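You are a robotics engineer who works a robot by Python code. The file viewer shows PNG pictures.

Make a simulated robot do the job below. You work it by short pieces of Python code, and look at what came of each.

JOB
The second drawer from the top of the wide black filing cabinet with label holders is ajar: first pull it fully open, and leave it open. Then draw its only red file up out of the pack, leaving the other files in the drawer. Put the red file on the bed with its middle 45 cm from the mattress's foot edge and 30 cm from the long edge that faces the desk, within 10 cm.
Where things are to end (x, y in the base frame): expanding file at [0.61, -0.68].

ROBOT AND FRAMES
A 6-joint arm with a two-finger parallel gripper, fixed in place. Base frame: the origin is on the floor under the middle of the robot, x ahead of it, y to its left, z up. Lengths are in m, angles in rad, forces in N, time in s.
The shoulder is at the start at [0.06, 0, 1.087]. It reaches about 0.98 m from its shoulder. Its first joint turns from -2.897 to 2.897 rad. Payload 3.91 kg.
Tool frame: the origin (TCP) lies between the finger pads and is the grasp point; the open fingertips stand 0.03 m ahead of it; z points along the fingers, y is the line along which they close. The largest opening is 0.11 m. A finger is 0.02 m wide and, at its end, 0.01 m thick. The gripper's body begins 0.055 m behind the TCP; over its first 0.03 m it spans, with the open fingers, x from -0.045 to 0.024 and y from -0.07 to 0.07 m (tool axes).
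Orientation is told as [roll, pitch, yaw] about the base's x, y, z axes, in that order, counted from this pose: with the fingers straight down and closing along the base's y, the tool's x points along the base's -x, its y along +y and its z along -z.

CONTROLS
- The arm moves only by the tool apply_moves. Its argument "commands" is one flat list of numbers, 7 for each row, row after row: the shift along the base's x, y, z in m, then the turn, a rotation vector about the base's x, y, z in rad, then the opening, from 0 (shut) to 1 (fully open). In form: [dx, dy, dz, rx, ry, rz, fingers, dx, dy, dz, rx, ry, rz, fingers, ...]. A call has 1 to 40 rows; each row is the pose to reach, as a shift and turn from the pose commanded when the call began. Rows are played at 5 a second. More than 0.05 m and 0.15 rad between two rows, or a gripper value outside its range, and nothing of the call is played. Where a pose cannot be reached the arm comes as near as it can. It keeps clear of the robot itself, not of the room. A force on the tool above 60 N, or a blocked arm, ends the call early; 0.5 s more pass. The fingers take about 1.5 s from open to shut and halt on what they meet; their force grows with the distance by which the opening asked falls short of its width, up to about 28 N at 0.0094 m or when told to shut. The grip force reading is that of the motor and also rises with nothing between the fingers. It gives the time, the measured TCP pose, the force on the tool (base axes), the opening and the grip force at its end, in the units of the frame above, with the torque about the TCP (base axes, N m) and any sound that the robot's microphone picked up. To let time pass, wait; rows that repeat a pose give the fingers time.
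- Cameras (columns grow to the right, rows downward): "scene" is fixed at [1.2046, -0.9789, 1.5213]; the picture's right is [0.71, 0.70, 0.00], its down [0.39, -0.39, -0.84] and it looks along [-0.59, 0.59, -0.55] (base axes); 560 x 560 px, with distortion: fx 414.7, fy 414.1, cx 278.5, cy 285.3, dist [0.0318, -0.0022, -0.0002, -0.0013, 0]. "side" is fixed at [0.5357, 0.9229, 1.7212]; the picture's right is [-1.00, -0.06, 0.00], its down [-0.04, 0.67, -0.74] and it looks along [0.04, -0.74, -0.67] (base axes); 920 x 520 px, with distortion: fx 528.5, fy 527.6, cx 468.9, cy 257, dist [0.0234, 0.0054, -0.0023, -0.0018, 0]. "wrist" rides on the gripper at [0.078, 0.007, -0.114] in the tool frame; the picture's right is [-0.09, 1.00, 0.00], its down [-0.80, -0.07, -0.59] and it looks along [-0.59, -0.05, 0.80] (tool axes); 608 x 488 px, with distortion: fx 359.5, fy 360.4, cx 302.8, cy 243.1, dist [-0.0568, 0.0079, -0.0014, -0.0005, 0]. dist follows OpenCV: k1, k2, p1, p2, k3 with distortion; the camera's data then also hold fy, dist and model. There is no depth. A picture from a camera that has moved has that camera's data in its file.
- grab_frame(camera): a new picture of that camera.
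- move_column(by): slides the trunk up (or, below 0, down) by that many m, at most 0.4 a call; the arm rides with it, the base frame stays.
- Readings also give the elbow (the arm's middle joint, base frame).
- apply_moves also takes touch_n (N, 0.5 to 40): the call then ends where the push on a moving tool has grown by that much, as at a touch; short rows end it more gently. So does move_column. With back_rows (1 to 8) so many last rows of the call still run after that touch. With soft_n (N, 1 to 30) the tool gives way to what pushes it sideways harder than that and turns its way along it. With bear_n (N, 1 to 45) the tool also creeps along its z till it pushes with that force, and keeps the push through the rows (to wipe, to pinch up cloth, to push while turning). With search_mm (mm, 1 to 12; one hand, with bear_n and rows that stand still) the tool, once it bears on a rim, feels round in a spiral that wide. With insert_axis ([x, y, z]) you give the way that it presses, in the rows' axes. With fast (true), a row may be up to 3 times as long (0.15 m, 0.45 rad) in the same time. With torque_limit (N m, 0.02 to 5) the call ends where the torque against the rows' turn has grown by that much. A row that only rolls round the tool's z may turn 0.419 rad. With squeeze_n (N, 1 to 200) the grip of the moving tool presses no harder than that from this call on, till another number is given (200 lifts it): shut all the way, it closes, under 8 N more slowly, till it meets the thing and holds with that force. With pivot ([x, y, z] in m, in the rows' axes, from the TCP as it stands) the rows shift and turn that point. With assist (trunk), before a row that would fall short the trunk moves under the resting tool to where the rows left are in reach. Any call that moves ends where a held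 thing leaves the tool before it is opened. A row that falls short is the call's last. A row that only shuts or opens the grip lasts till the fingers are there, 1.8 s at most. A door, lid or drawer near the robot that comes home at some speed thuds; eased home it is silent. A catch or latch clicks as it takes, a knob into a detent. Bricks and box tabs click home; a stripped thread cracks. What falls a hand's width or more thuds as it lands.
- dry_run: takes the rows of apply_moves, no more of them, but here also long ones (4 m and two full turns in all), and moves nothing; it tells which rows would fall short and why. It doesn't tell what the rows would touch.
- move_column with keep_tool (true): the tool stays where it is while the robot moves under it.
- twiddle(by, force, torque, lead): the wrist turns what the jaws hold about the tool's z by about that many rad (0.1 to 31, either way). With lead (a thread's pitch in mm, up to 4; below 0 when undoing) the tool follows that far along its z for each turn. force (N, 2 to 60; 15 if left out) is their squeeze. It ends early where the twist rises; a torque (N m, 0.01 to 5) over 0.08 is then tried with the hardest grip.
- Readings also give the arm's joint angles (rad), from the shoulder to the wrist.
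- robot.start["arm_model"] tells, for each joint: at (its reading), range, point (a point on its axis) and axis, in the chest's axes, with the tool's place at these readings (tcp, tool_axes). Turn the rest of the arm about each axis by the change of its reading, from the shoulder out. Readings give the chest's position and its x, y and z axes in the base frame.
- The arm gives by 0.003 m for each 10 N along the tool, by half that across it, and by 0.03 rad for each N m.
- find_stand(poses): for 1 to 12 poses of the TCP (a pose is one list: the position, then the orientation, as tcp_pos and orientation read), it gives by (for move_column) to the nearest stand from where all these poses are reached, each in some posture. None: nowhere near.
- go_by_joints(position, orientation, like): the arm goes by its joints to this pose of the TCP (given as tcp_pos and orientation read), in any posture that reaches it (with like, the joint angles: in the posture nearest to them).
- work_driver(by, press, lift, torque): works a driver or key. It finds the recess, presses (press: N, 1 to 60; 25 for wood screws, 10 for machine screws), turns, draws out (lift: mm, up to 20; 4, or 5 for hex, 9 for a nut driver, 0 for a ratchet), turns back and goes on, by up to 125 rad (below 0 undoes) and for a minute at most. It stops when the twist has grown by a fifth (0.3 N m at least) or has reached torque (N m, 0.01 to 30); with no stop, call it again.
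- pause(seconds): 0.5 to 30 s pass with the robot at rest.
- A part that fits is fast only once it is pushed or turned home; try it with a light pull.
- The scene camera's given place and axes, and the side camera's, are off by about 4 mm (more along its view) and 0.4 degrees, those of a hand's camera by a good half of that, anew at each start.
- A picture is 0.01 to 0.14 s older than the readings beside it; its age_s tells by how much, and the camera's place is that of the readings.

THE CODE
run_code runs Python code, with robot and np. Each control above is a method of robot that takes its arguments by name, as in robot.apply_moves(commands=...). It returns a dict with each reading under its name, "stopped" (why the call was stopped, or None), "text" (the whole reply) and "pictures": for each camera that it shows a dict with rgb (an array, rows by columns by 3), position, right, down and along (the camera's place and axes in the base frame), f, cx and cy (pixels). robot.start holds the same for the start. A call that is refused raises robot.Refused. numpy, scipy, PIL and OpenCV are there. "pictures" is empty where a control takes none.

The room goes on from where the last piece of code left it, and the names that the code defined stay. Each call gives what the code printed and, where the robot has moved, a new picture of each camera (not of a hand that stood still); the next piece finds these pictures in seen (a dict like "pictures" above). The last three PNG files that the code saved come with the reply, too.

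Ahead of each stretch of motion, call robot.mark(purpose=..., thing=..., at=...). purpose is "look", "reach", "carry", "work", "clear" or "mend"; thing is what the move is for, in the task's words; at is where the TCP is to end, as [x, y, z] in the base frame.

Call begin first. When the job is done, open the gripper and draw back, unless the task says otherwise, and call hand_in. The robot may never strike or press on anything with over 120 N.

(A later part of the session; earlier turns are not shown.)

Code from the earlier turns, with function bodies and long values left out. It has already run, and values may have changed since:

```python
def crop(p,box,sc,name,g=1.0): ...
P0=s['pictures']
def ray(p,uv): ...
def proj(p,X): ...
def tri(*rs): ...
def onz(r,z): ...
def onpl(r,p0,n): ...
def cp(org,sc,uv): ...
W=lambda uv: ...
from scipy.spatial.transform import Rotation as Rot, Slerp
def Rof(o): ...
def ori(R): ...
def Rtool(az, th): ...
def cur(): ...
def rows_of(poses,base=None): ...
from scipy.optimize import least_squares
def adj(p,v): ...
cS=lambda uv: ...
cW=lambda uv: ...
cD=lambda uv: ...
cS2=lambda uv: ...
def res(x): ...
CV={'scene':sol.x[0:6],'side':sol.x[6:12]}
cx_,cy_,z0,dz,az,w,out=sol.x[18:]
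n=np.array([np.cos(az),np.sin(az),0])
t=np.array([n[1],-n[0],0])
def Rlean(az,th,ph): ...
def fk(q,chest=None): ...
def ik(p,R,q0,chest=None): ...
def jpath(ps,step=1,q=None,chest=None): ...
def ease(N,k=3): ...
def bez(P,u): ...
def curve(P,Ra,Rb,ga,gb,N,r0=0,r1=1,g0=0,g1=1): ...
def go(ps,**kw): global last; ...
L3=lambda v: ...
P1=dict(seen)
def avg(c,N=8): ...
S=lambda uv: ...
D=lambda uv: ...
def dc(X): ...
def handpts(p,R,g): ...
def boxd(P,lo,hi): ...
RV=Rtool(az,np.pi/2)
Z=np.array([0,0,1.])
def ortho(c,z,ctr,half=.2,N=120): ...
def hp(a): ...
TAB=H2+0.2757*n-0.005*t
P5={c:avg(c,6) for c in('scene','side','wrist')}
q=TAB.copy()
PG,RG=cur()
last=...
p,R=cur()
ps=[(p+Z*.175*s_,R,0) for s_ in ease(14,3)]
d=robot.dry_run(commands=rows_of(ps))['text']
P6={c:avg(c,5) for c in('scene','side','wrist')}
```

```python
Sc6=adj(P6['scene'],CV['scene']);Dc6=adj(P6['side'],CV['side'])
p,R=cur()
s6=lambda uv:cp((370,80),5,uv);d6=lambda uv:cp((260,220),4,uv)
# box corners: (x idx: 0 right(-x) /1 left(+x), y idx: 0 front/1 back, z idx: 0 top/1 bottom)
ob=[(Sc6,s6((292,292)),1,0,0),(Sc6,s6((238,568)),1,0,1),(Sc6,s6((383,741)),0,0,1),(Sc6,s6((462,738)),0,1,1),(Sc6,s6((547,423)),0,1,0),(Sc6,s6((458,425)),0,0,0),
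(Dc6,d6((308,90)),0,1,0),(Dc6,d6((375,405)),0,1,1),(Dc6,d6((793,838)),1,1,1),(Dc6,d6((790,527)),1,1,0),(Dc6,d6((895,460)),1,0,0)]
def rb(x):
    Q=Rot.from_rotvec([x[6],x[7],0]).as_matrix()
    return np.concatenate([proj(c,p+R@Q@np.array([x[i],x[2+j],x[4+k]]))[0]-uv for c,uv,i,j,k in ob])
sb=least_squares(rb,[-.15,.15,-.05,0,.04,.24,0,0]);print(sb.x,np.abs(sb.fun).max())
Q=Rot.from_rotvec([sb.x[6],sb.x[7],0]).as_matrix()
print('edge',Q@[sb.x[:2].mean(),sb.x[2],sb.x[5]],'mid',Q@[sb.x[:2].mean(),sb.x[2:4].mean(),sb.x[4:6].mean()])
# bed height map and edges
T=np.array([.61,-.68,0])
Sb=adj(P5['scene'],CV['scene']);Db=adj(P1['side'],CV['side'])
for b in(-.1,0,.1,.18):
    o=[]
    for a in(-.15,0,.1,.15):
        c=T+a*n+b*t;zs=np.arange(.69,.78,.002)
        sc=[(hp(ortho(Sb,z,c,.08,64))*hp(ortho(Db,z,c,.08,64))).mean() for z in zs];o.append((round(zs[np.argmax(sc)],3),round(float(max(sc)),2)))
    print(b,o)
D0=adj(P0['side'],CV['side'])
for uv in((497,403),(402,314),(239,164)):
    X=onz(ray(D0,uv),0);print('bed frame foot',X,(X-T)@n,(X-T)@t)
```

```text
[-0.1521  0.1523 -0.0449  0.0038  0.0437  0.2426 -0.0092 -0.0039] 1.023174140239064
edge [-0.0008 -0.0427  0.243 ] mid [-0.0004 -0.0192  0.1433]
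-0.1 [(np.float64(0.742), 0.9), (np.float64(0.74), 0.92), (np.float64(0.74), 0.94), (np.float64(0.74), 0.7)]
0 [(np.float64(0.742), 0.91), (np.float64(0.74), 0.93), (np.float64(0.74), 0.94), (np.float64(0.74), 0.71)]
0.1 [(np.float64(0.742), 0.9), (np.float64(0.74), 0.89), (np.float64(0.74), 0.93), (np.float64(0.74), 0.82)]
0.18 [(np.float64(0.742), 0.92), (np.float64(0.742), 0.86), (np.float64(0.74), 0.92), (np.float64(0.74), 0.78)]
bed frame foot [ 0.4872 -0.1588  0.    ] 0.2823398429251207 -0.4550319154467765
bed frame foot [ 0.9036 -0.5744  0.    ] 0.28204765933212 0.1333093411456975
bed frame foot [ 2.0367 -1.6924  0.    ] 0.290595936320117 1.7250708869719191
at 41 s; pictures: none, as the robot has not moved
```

```python
E=np.array([0,-.043,.243]);ZB=.740
SH=np.array([.0604,-.0006,0]);phT=np.arctan2(*(T-SH)[1::-1]);u=np.array([np.cos(phT),np.sin(phT),0])
rE=np.linalg.norm(T-SH)+.095;PIV=SH+rE*u
p,R=cur()
sm=lambda x,a,b:(lambda y:y*y*(3-2*y))(np.clip((x-a)/(b-a),0,1))
ph0=np.arctan2(*(p-SH)[1::-1]);r0=np.linalg.norm((p-SH)[:2]);e0=(p+R@E)[2]
TH=np.radians(56)
RT=Rtool(phT,TH);wT=PIV-RT@E-.205*RT[:,2];rT=np.linalg.norm((wT-SH)[:2]);print(r0,rT,e0)
carry=[]
for s_ in ease(38,7):
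    ph=ph0+(phT-ph0)*s_;a_=ph+(az-ph0)*(1-sm(s_,0,.5))
    th=np.radians(90-12*sm(s_,0,.3)-22*sm(s_,.6,1.0))
    Rr=Rtool(a_,th);rw=r0-.01*sm(s_,0,.3)+(rT-r0+.01)*sm(s_,.4,1)
    q=SH+rw*np.array([np.cos(ph),np.sin(ph),0])+.205*Rr[:,2]
    ez=e0+.02*sm(s_,0,.15)+(ZB+.015-e0-.02)*sm(s_,.42,1)
    q[2]=ez-(Rr@E)[2];carry.append((q,Rr,0))
FP=np.array([[x,y,z] for x in np.linspace(-.153,.153,13) for y in(-.046,.006) for z in(.03,.1,.17,.21,.244)])
for i in range(0,38,2):
    q,Rr,_=carry[i];F=q+FP@Rr.T
    print(i,q,round(F[:,2].min(),3),round(boxd(F,[.031,-.23,.67],[.047,.23,.945]),3),round(boxd(F,[.03,-.21,.67],[.5,.21,.905]),3),round(boxd(F,[.45,-.23,0],[1.2,.23,1.3]),3))
lay=[(PIV+Z*ZB-Rtool(phT,th)@E,Rtool(phT,th),0) for th in np.radians(np.linspace(56,6,11))]
qq=jpath(carry,5);jpath(lay,1,qq)
print(max(np.linalg.norm(a[0]-b[0]) for a,b in zip(carry,carry[1:])))
print(robot.dry_run(commands=rows_of(carry[1::2]+lay))['text'])
```

```text
0.7232425111952422 0.7539977592018117 0.9459000000000001
0 [0.6804 0.3718 1.189 ] 0.945 0.18 0.04 0.169
2 [0.6919 0.3533 1.1906] 0.946 0.172 0.041 0.168
4 [0.7127 0.3203 1.1976] 0.953 0.158 0.048 0.162
6 [0.7422 0.2722 1.2091] 0.962 0.145 0.057 0.148
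8 [0.7735 0.2133 1.2125] 0.964 0.143 0.059 0.135
10 [0.7982 0.149  1.2126] 0.964 0.143 0.059 0.134
12 [0.8118 0.0799 1.2125] 0.964 0.139 0.059 0.156
14 [0.8162 0.0093 1.2125] 0.964 0.138 0.067 0.197
16 [ 0.8143 -0.0609  1.212 ] 0.964 0.145 0.11 0.26
18 [ 0.8081 -0.1303  1.2016] 0.953 0.157 0.158 0.331
20 [ 0.7974 -0.1992  1.1802] 0.932 0.182 0.205 0.405
22 [ 0.7825 -0.2679  1.151 ] 0.903 0.223 0.25 0.475
24 [ 0.7689 -0.3393  1.1169] 0.869 0.279 0.308 0.544
26 [ 0.7535 -0.4135  1.0801] 0.835 0.341 0.371 0.62
28 [ 0.7316 -0.4886  1.0434] 0.802 0.407 0.431 0.701
30 [ 0.6996 -0.5613  1.0108] 0.776 0.478 0.498 0.785
32 [ 0.6621 -0.6192  0.9901] 0.76 0.539 0.556 0.856
34 [ 0.6304 -0.6548  0.9821] 0.754 0.577 0.593 0.902
36 [ 0.6108 -0.6726  0.9805] 0.753 0.597 0.612 0.927
0 [0.68  0.372 1.189] [-0.54  0.97  0.    0.65  0.    1.52  1.33] 0.0
5 [0.726 0.298 1.203] [-0.42  0.97  0.    0.63  0.01  1.51  1.35] 0.0
10 [0.798 0.149 1.213] [-0.19  0.93  0.    0.68  0.02  1.34  1.45] 0.0
15 [ 0.816 -0.026  1.213] [0.03 0.92 0.   0.69 0.   1.31 1.55] 0.0
20 [ 0.797 -0.199  1.18 ] [ 0.26  0.96  0.    0.72 -0.    1.26  1.57] 0.0
25 [ 0.762 -0.376  1.099] [ 0.49  1.06  0.    0.75 -0.    1.04  1.57] 0.0
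30 [ 0.7   -0.561  1.011] [ 0.72  1.23  0.    0.7  -0.    0.71  1.57] 0.0
35 [ 0.619 -0.666  0.981] [ 0.87  1.3   0.    0.64 -0.    0.6   1.57] 0.0
37 [ 0.607 -0.676  0.981] [ 0.89  1.3   0.    0.64 -0.    0.6   1.57] 0.0
0 [ 0.607 -0.676  0.966] [ 0.89  1.33  0.    0.63 -0.    0.59  1.57] 0.0
1 [ 0.595 -0.661  0.956] [ 0.89  1.22  0.    0.92 -0.    0.32  1.57] 0.0
2 [ 0.583 -0.647  0.945] [ 0.89  1.17  0.    1.11 -0.    0.1   1.57] 0.0
3 [ 0.572 -0.633  0.932] [ 0.89  1.15  0.    1.25  0.   -0.11  1.57] 0.0
4 [ 0.562 -0.621  0.918] [ 0.89  1.15  0.    1.35  0.   -0.3   1.57] 0.0
5 [ 0.553 -0.609  0.902] [ 0.89  1.17  0.    1.43  0.   -0.48  1.57] 0.0
6 [ 0.544 -0.599  0.885] [ 0.89  1.2   0.    1.48  0.   -0.66  1.57] 0.0
7 [ 0.537 -0.589  0.867] [ 0.89  1.26  0.    1.5   0.   -0.82  1.57] 0.0
8 [ 0.53  -0.581  0.848] [ 0.89  1.32  0.    1.5   0.   -0.97  1.57] 0.0
9 [ 0.525 -0.575  0.829] [ 0.89  1.4   0.    1.47  0.   -1.1   1.57] 0.0
10 [ 0.521 -0.569  0.808] [ 0.89  1.48  0.    1.42  0.   -1.22  1.57] 0.0
0.043334255202102184
every row is in reach
at 41 s; pictures: scene, wrist, side
```

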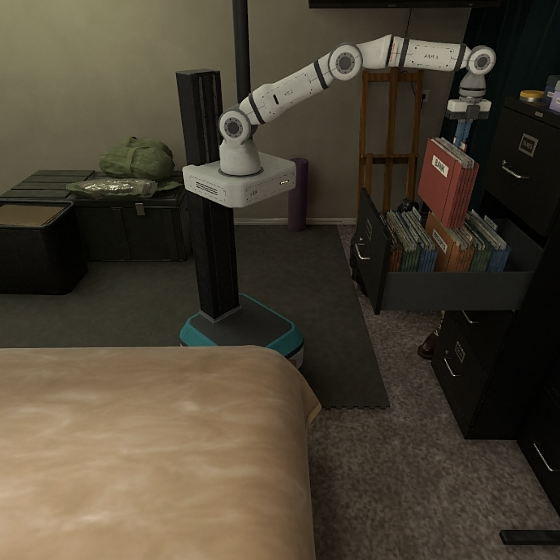

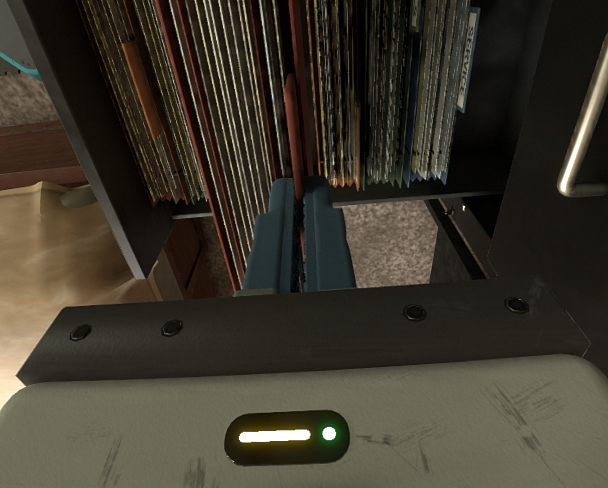

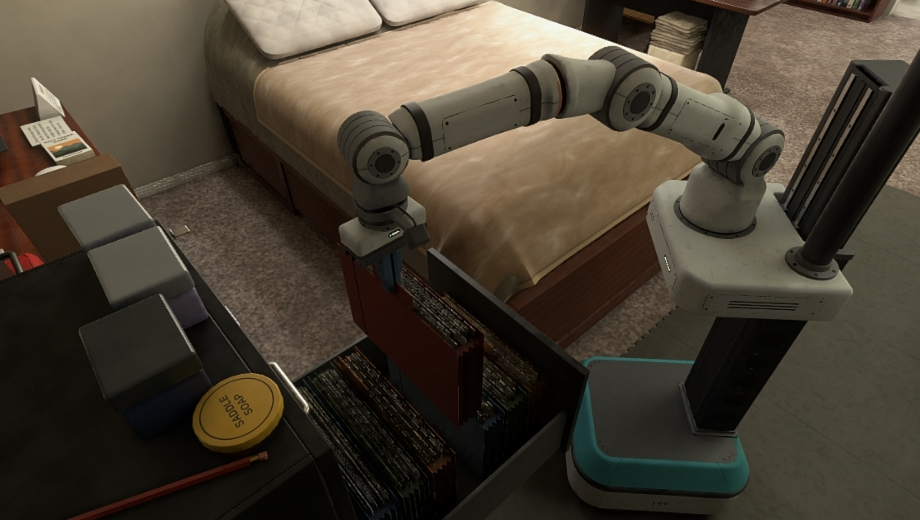

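```python
carry2=[(q+Z*.005*s_,Rr,0) for (q,Rr,_),s_ in zip(carry,ease(38,7))]
robot.mark(purpose='carry',thing='red file',at=L3(lay[-1][0]))
go(carry2)
P7={c:avg(c,3) for c in('scene','side','wrist')}
crop(P7['wrist'],(160,0,460,300),3,'a.png',0.6)
crop(P7['scene'],(60,230,340,490),4,'b.png',0.7)
crop(P7['side'],(390,50,600,230),5,'c.png',0.7)
```

```text
time_s: 49.9
tcp_pos: [0.6077, -0.6753, 0.9854]
orientation: [0.588, -0.001, -2.464]
wrist_force: [-0.1, -0.3, -3.9]
torque: [0.2, 0.15, 0.01]
opening: 0.0026
finger_force: 27.9
joint angles: [0.89, 1.316, 0.0, 0.63, 0.0, 0.606, 1.573]
elbow: [0.3054, -0.3084, 1.248]
joints allow a turn about the tool's z of: [1.396, -4.538]
trunk travel left (down, up): [-0.607, 0.003]
chest position: [0.0007, 0.0012, 1.191]
chest axes: [[1.0, 0.0, -0.0005], [0.0, 1.0, 0.0003], [0.0005, -0.0003, 1.0]]
at 50 s; pictures: scene, wrist, side, a.png, b.png, c.png
```

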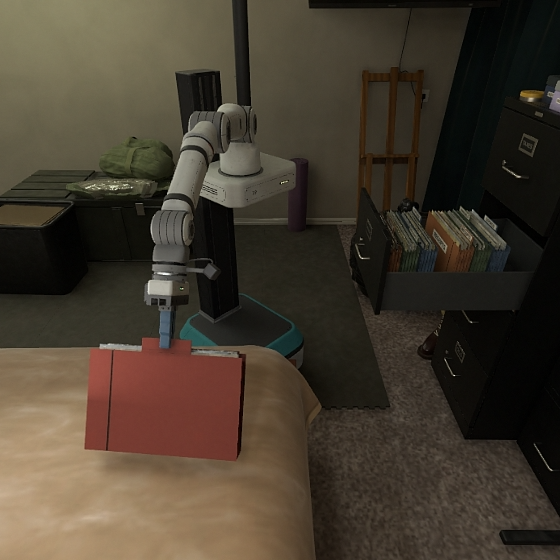

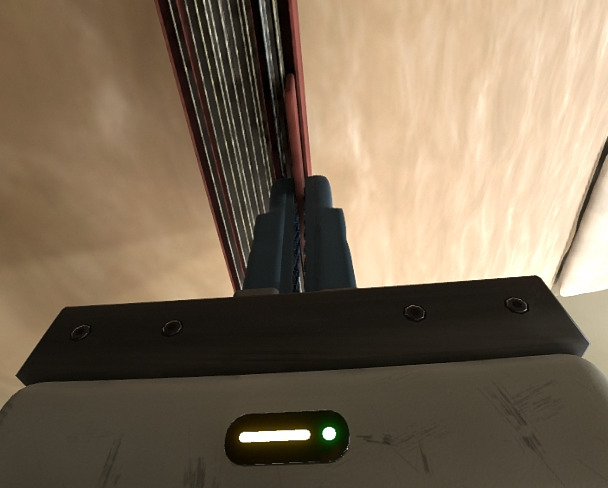

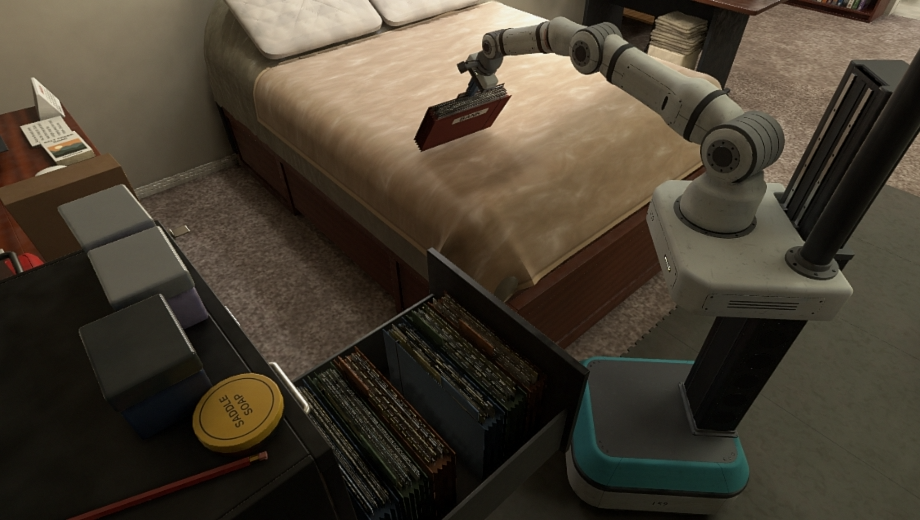

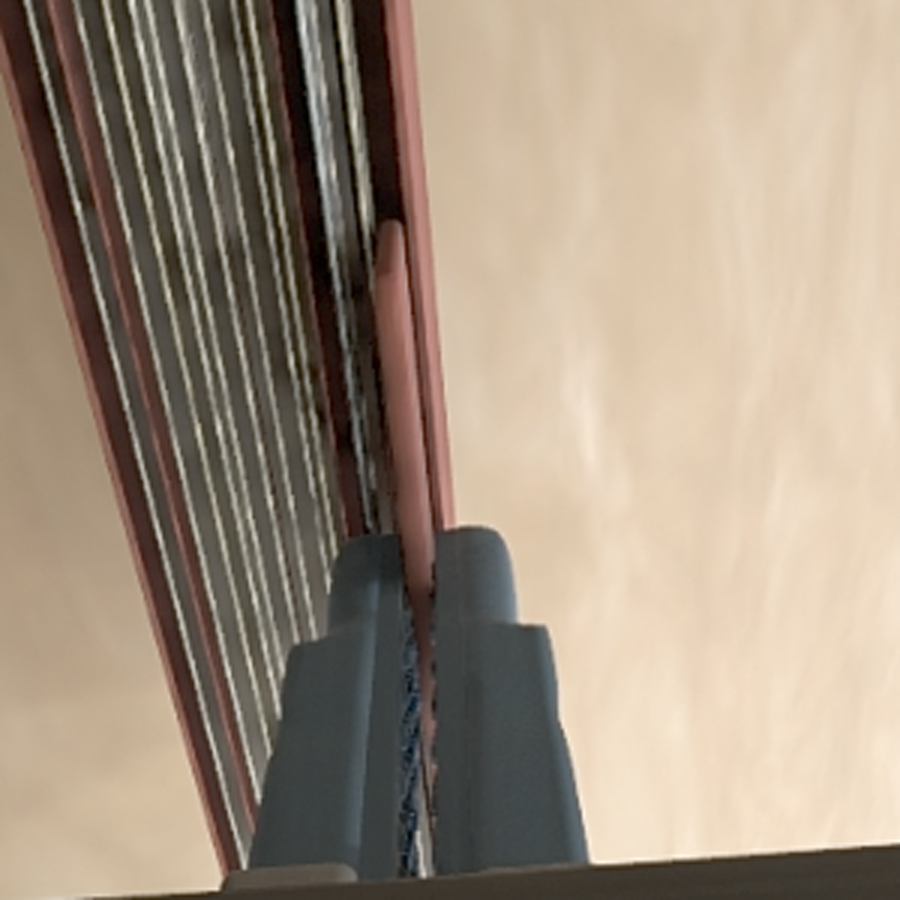

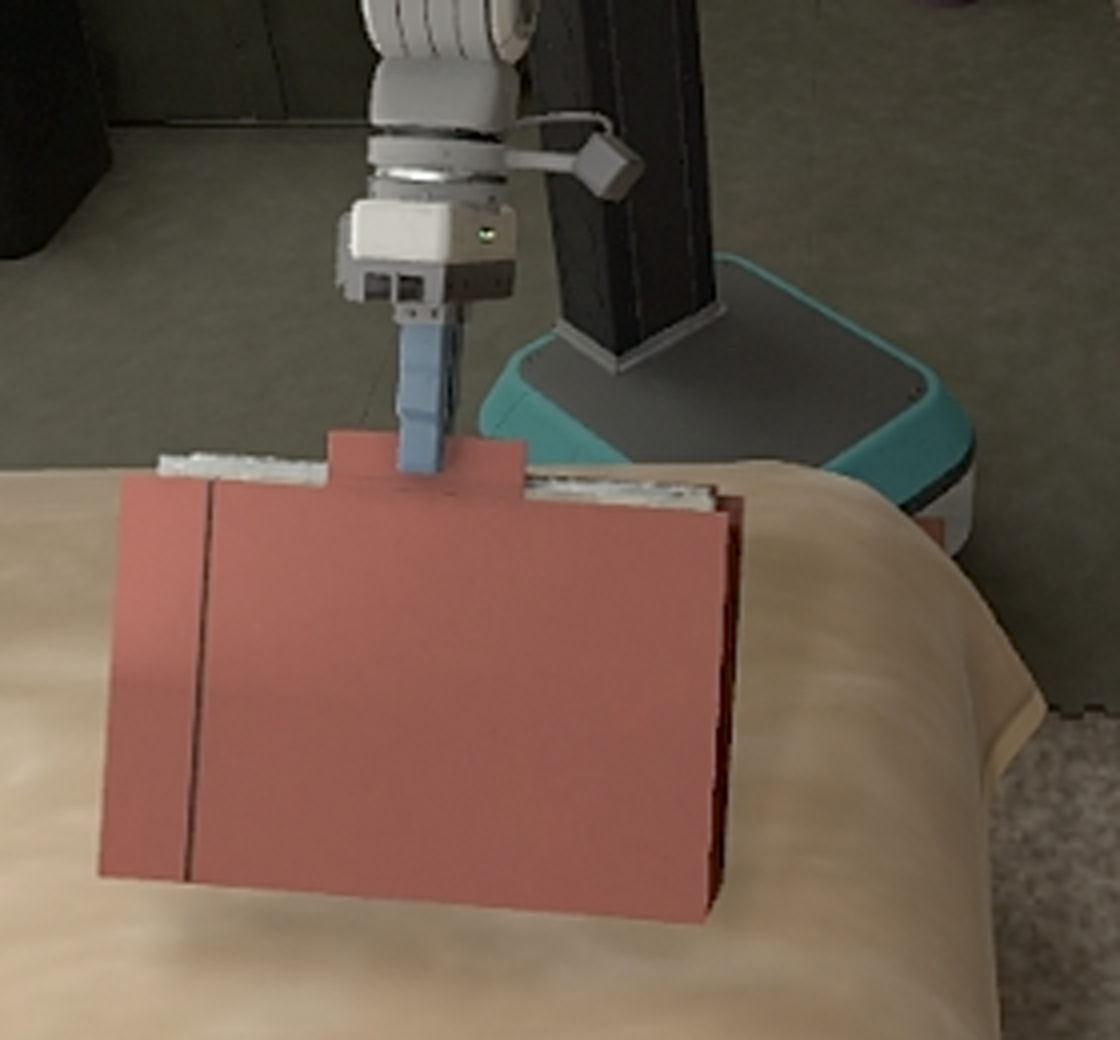

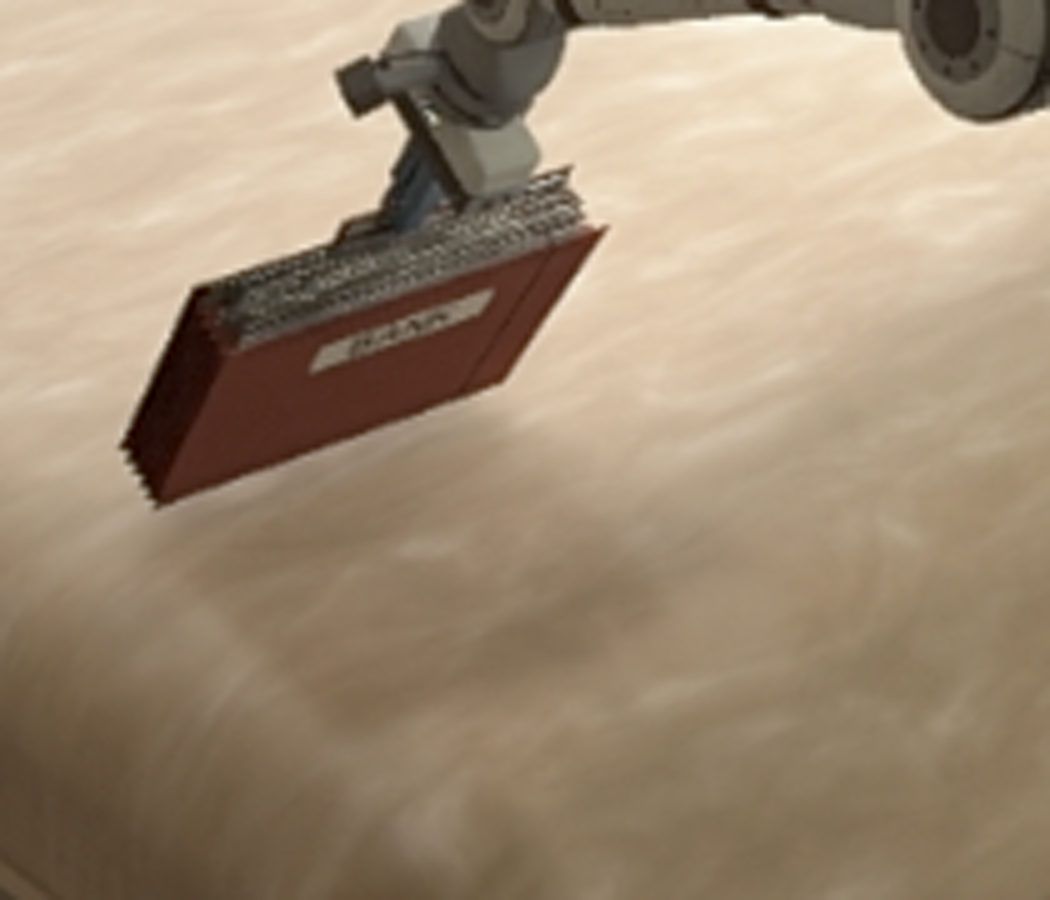

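```python
q=carry2[-1][0]
ps=[(q-Z*.0025*(i+1),RT,0) for i in range(14)]
robot.mark(purpose='carry',thing='red file',at=L3(lay[-1][0]))
last=robot.apply_moves(commands=rows_of(ps,(q,RT)),touch_n=2);print(last['text'])
p,R=cur();print('edge',p+R@E)
```

```text
time_s: 52.4
tcp_pos: [0.6057, -0.6756, 0.9647]
orientation: [0.593, -0.001, -2.463]
wrist_force: [-0.8, 0.9, -2.8]
torque: [0.1, 0.09, 0.01]
opening: 0.0026
finger_force: 28.4
joint angles: [0.89, 1.344, 0.0, 0.623, 0.0, 0.579, 1.573]
elbow: [0.3112, -0.3114, 1.2347]
joints allow a turn about the tool's z of: [1.396, -4.538]
trunk travel left (down, up): [-0.607, 0.003]
chest position: [0.0005, 0.0013, 1.191]
chest axes: [[1.0, 0.0, -0.0004], [0.0, 1.0, 0.0003], [0.0004, -0.0003, 1.0]]
stopped in row 10: the force on the tool changed by as much as was asked; the commanded pose now lies on the row's line, as far along as the tool got
edge [ 0.6684 -0.7537  0.7392]
at 52 s; pictures: scene, wrist, side
```

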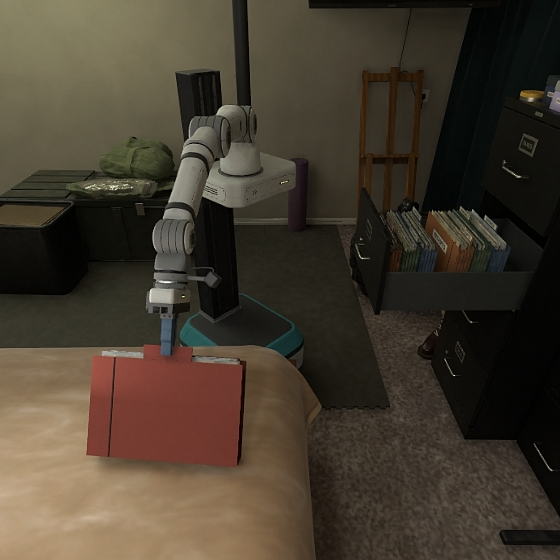

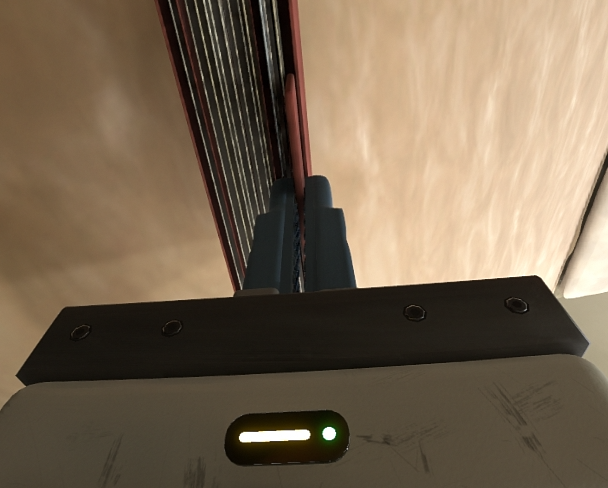

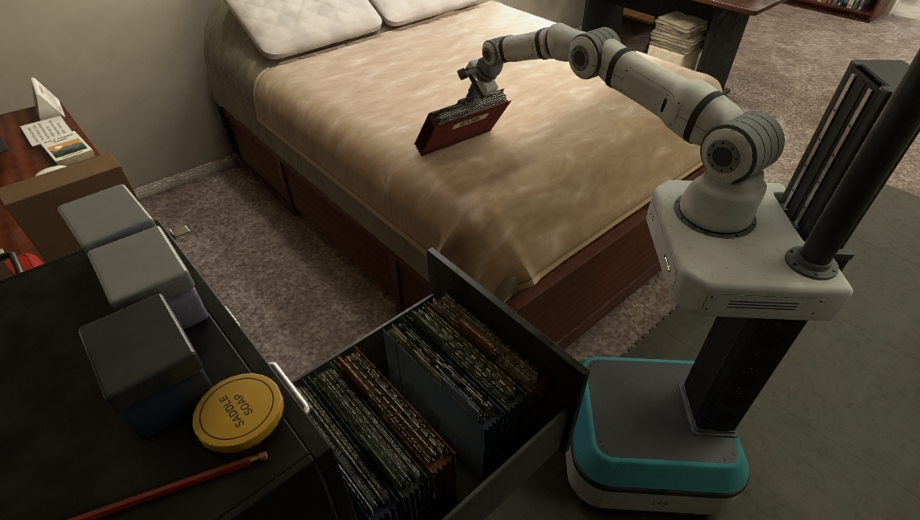

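```python
p,R=cur();PV=p+RT@E
ths=np.radians(56+(7.5-56)*ease(18,4))
ps=[(PV-Rtool(phT,th)@E,Rtool(phT,th),0) for th in ths]
rows=rows_of(ps,(p,RT))
d=robot.dry_run(commands=rows)['text'];print(d)
if d.startswith('every'):
    robot.mark(purpose='carry',thing='red file',at=L3(ps[-1][0]))
    last=robot.apply_moves(commands=rows);print(last['text'])
    p,R=cur();print('edge',p+R@E)
crop(avg('scene',2),(60,270,340,500),4,'b.png',0.7)
crop(avg('side',2),(390,50,600,230),5,'c.png',0.7)
```

```text
every row is in reach
time_s: 56.5
tcp_pos: [0.523, -0.5697, 0.8136]
orientation: [1.45, 0.0, -2.463]
wrist_force: [-1.6, 1.1, -0.7]
torque: [-0.13, -0.09, 0.04]
opening: 0.0026
finger_force: 27.8
joint angles: [0.89, 1.484, 0.0, 1.405, 0.003, -1.197, 1.571]
elbow: [0.3126, -0.3113, 1.1782]
joints allow a turn about the tool's z of: [1.396, -4.538]
trunk travel left (down, up): [-0.607, 0.003]
chest position: [0.0003, 0.0016, 1.191]
chest axes: [[1.0, 0.0, -0.0002], [0.0, 1.0, 0.0], [0.0002, 0.0, 1.0]]
edge [ 0.6712 -0.7535  0.7416]
at 57 s; pictures: scene, wrist, side, b.png, c.png
```

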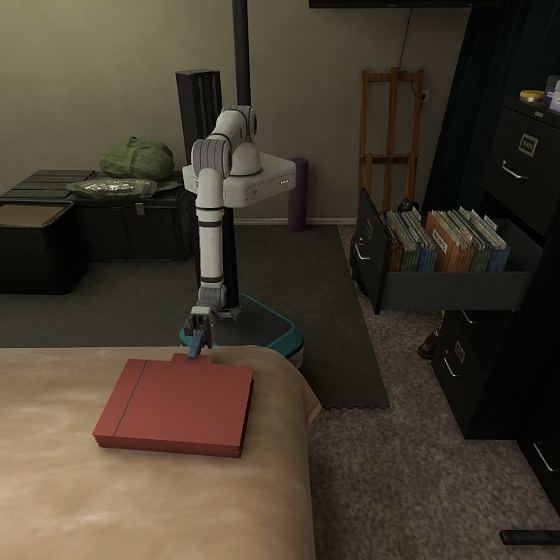

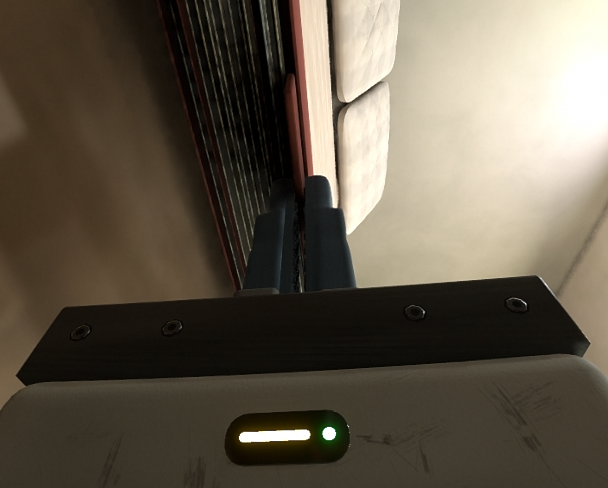

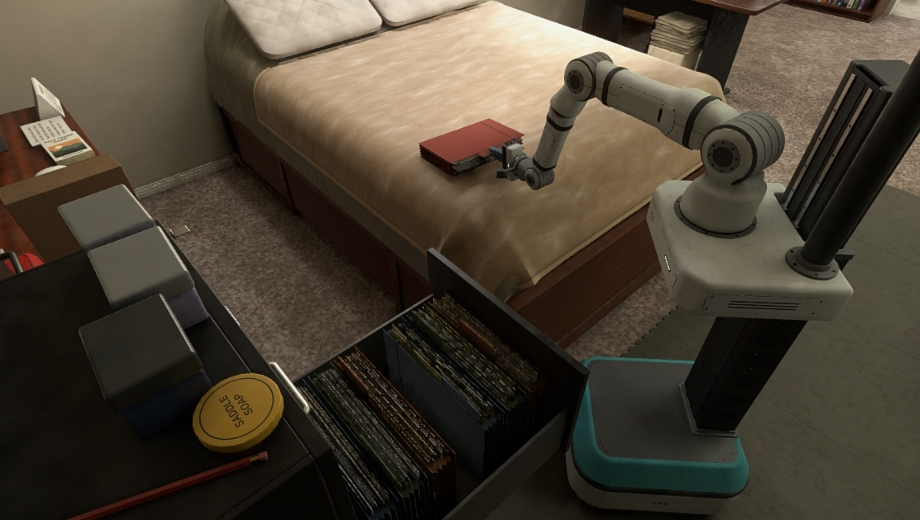

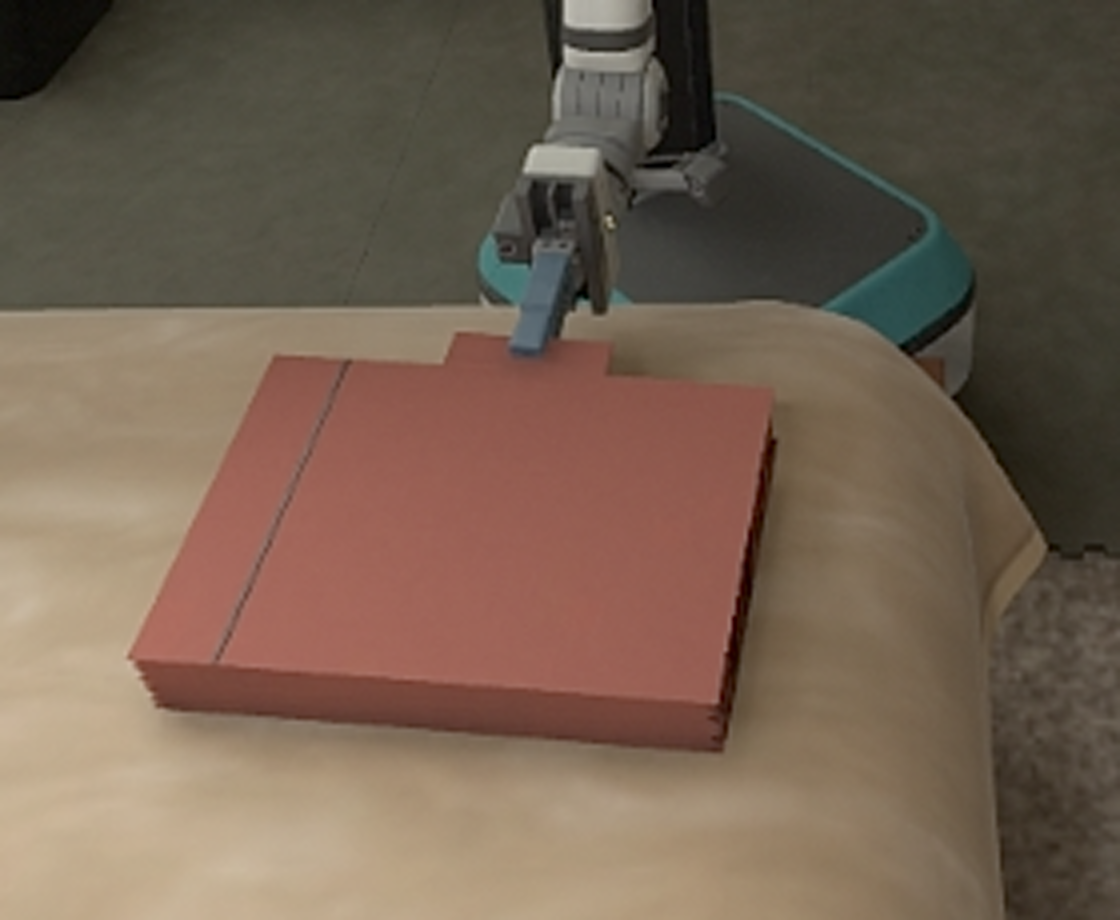

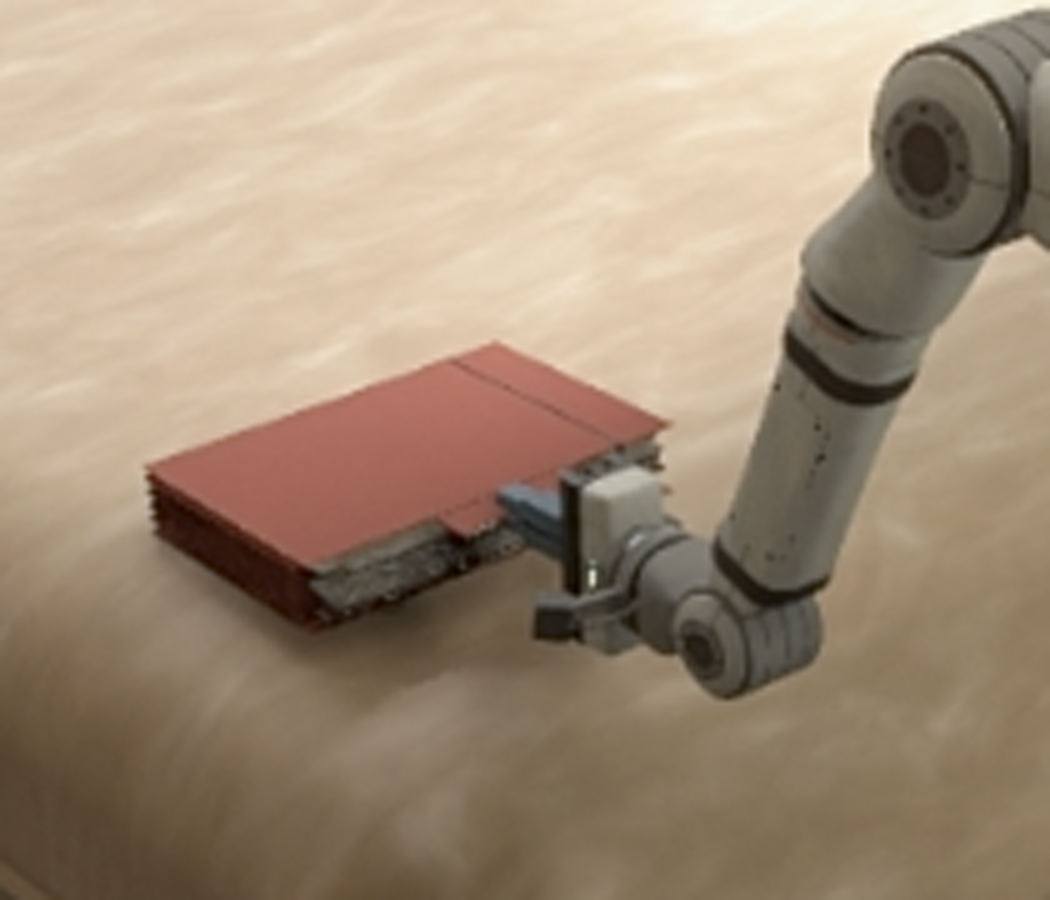

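```python
p,R=cur();zt=R[:,2]
end=p-0.12*u+0.16*Z
ps=[(p-zt*d_,R,g) for d_,g in((0,.14),(.001,.28),(.002,.42),(.003,.56),(.003,.66))]
b=p-zt*.003
ps+=curve([b,b-zt*.10,p-0.12*u+0.05*Z,end],R,R,.66,1,11,g0=.4)
d=robot.dry_run(commands=rows_of(ps))['text'];print(d)
for a,_,g in ps[5:]: print(round((a-p)@u,3),round(a[2]-p[2],3),round(g,2))
if d.startswith('every'):
    robot.mark(purpose='clear',thing='red file',at=L3(end))
    go(ps)
P8={c:avg(c,4) for c in('scene','side')}
crop(P8['scene'],(60,270,340,500),4,'b.png',0.7)
crop(P8['side'],(390,50,600,230),5,'c.png',0.7)
crop(P8['scene'],(350,180,550,320),7,'a.png',0.55)
```

```text
every row is in reach
-0.011 0.001 0.66
-0.026 0.004 0.66
-0.048 0.009 0.66
-0.073 0.02 0.66
-0.094 0.037 0.68
-0.108 0.061 0.75
-0.115 0.087 0.82
-0.118 0.114 0.88
-0.12 0.137 0.94
-0.12 0.152 0.98
-0.12 0.16 1.0
time_s: 61.5
tcp_pos: [0.4468, -0.4774, 0.9722]
orientation: [1.442, 0.002, -2.463]
wrist_force: [0.1, 0.1, -0.8]
torque: [0.01, 0.01, 0.0]
opening: 0.1081
finger_force: 0.1
joint angles: [0.892, 1.019, 0.0, 2.086, 0.0, -1.405, 1.573]
elbow: [0.2847, -0.2784, 1.3587]
joints allow a turn about the tool's z of: [1.396, -4.538]
trunk travel left (down, up): [-0.607, 0.003]
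chest position: [0.0002, 0.0015, 1.191]
chest axes: [[1.0, 0.0, -0.0001], [0.0, 1.0, 0.0001], [0.0001, -0.0001, 1.0]]
at 62 s; pictures: scene, wrist, side, b.png, c.png, a.png
```

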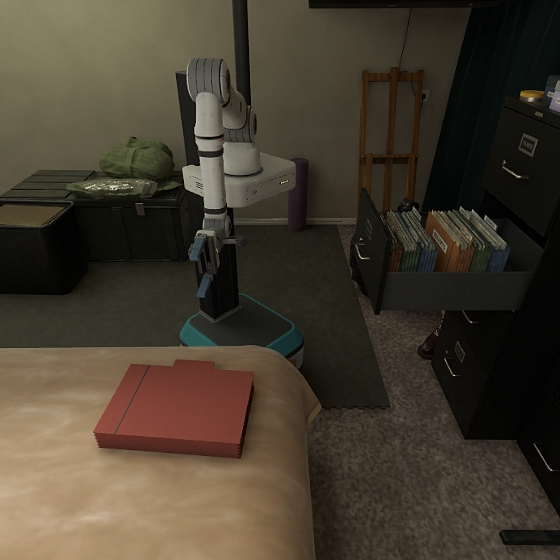

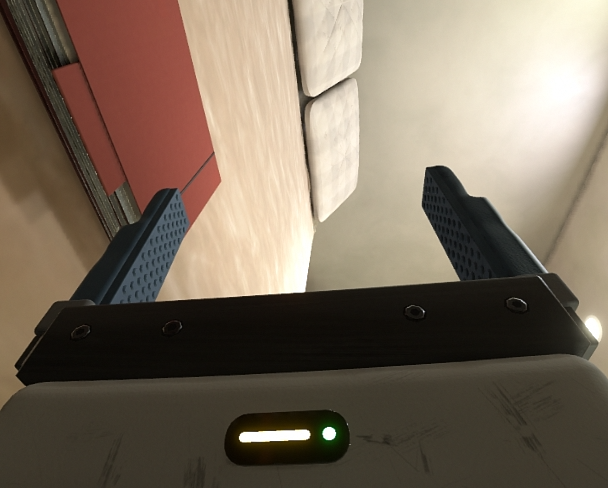

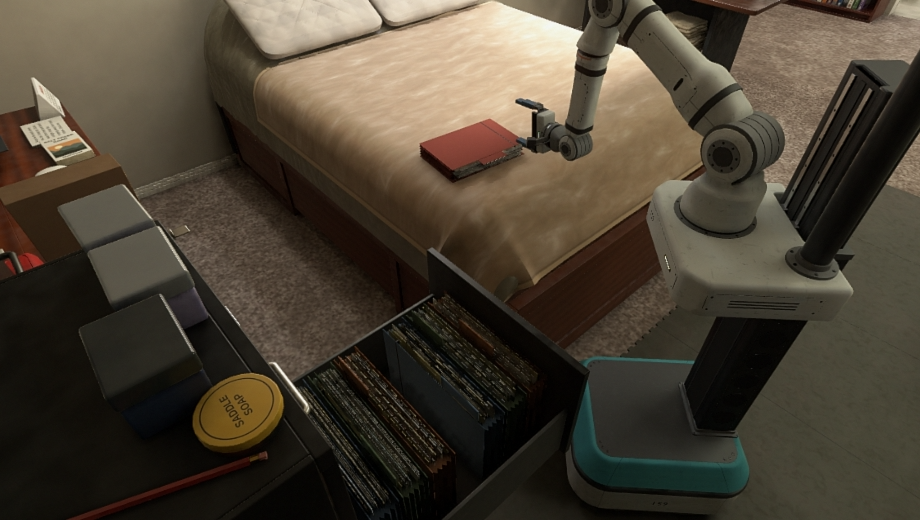

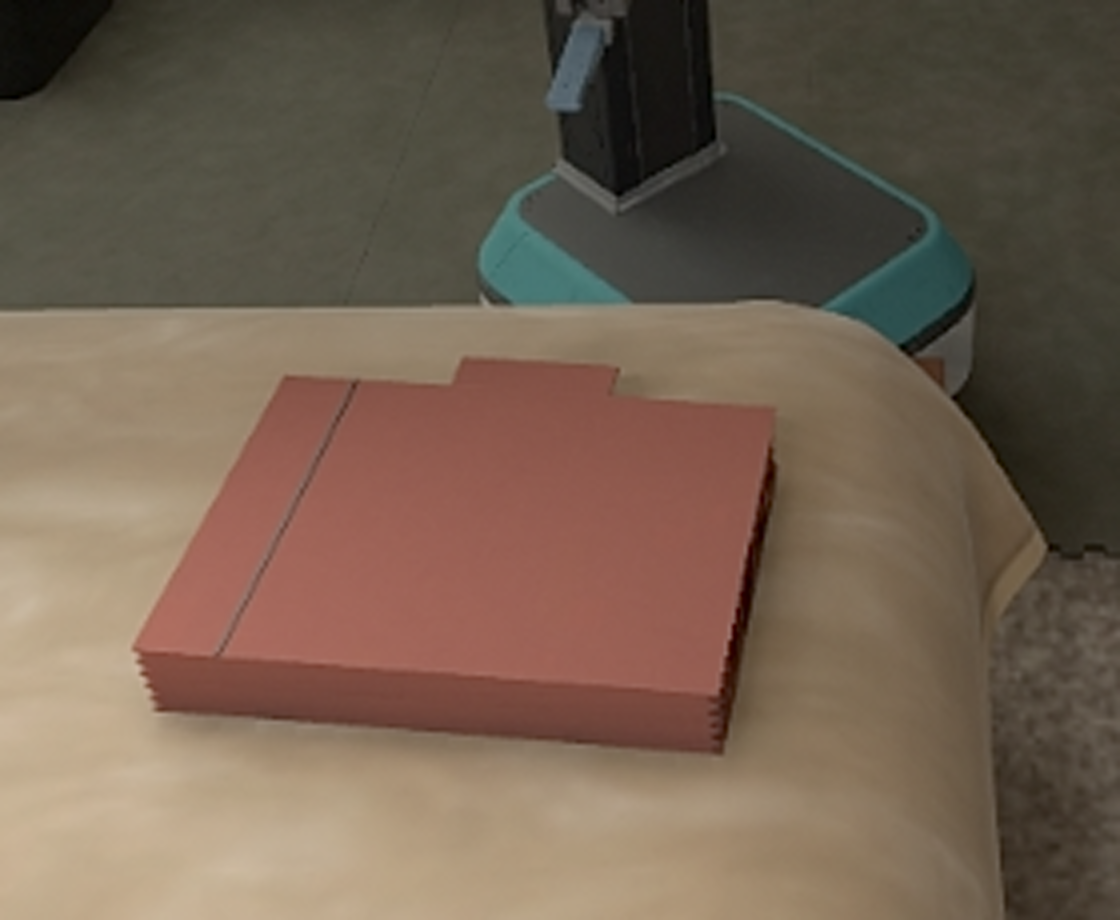

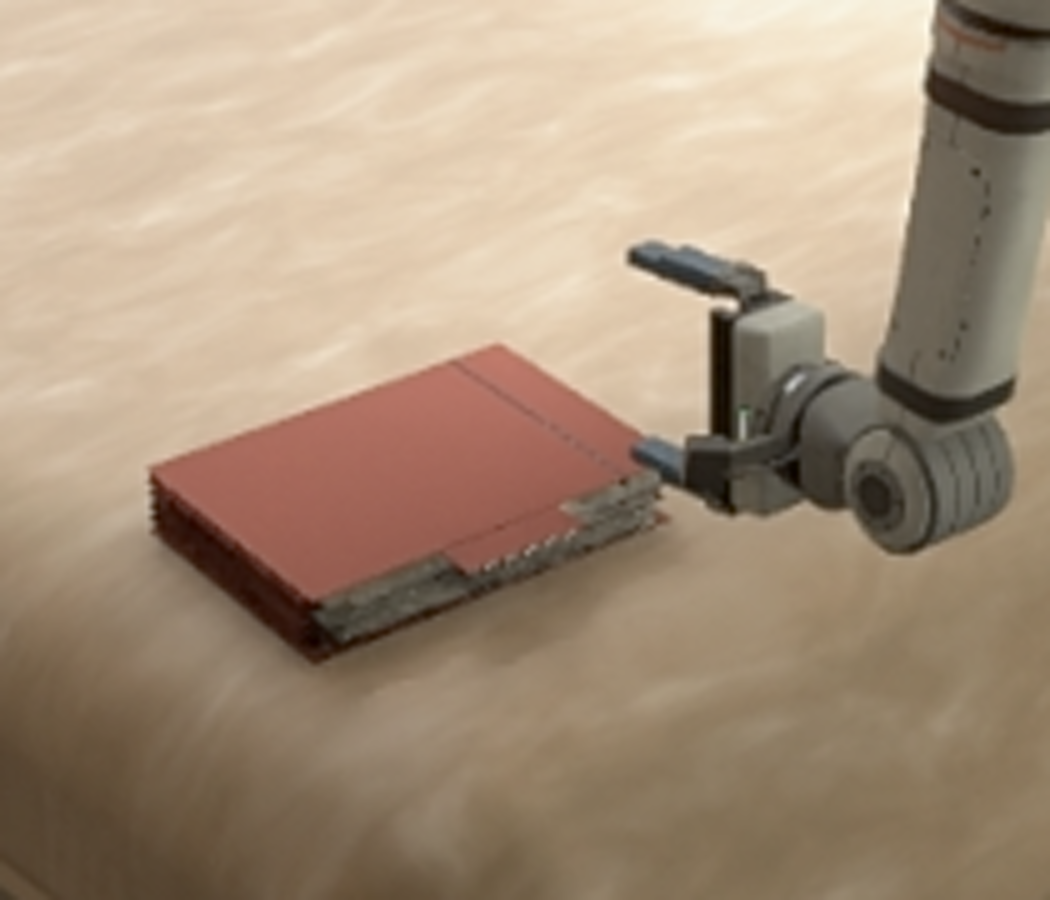

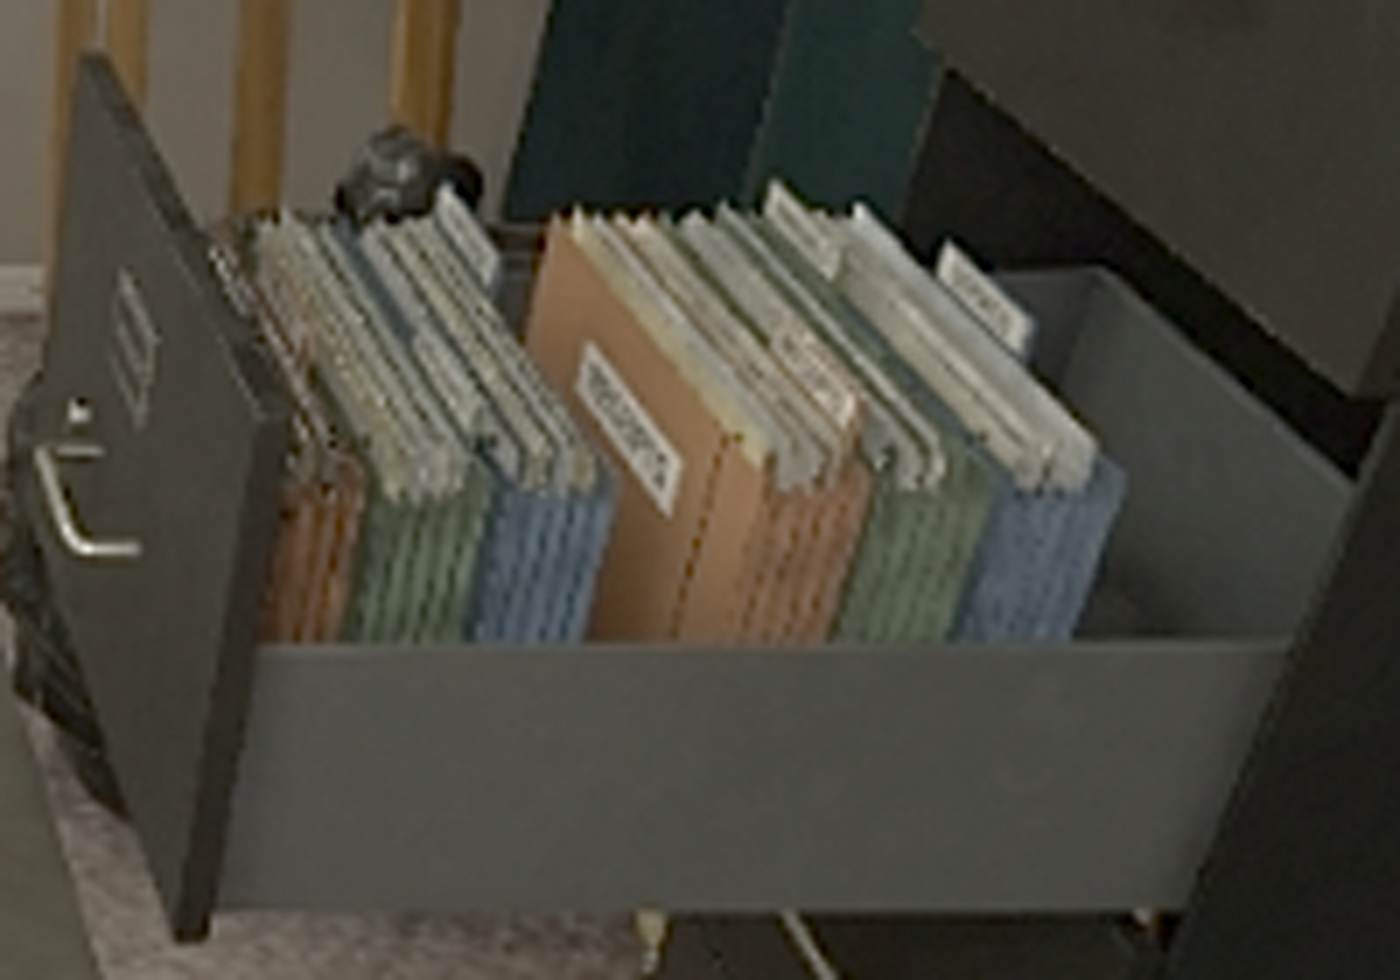

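```python
S8=adj(P8['scene'],CV['scene']);D8=adj(P8['side'],CV['side'])
cs=[tri(ray(S8,cp((60,270),4,a)),ray(D8,cp((390,50),5,b)))[0] for a,b in(((134,648),(500,343)),((776,408),(308,603)),((720,695),(150,468)))]
print(cs);m=(cs[0]+cs[1])/2;print('middle',m,np.linalg.norm(m[:2]-T[:2]))
print('drawer back wall',dc(onz(S((1100,268)),.8207)))
```

```text
[array([ 0.5528, -0.8476,  0.7921]), array([ 0.6648, -0.503 ,  0.7895]), array([ 0.7874, -0.658 ,  0.7904])]
middle [ 0.6088 -0.6753  0.7908] 0.004844141249436566
drawer back wall [ 0.6217 -0.1992  0.8207]
at 62 s; pictures: none, as the robot has not moved
```

Request:
hand_in()

```text
Handed in.
```

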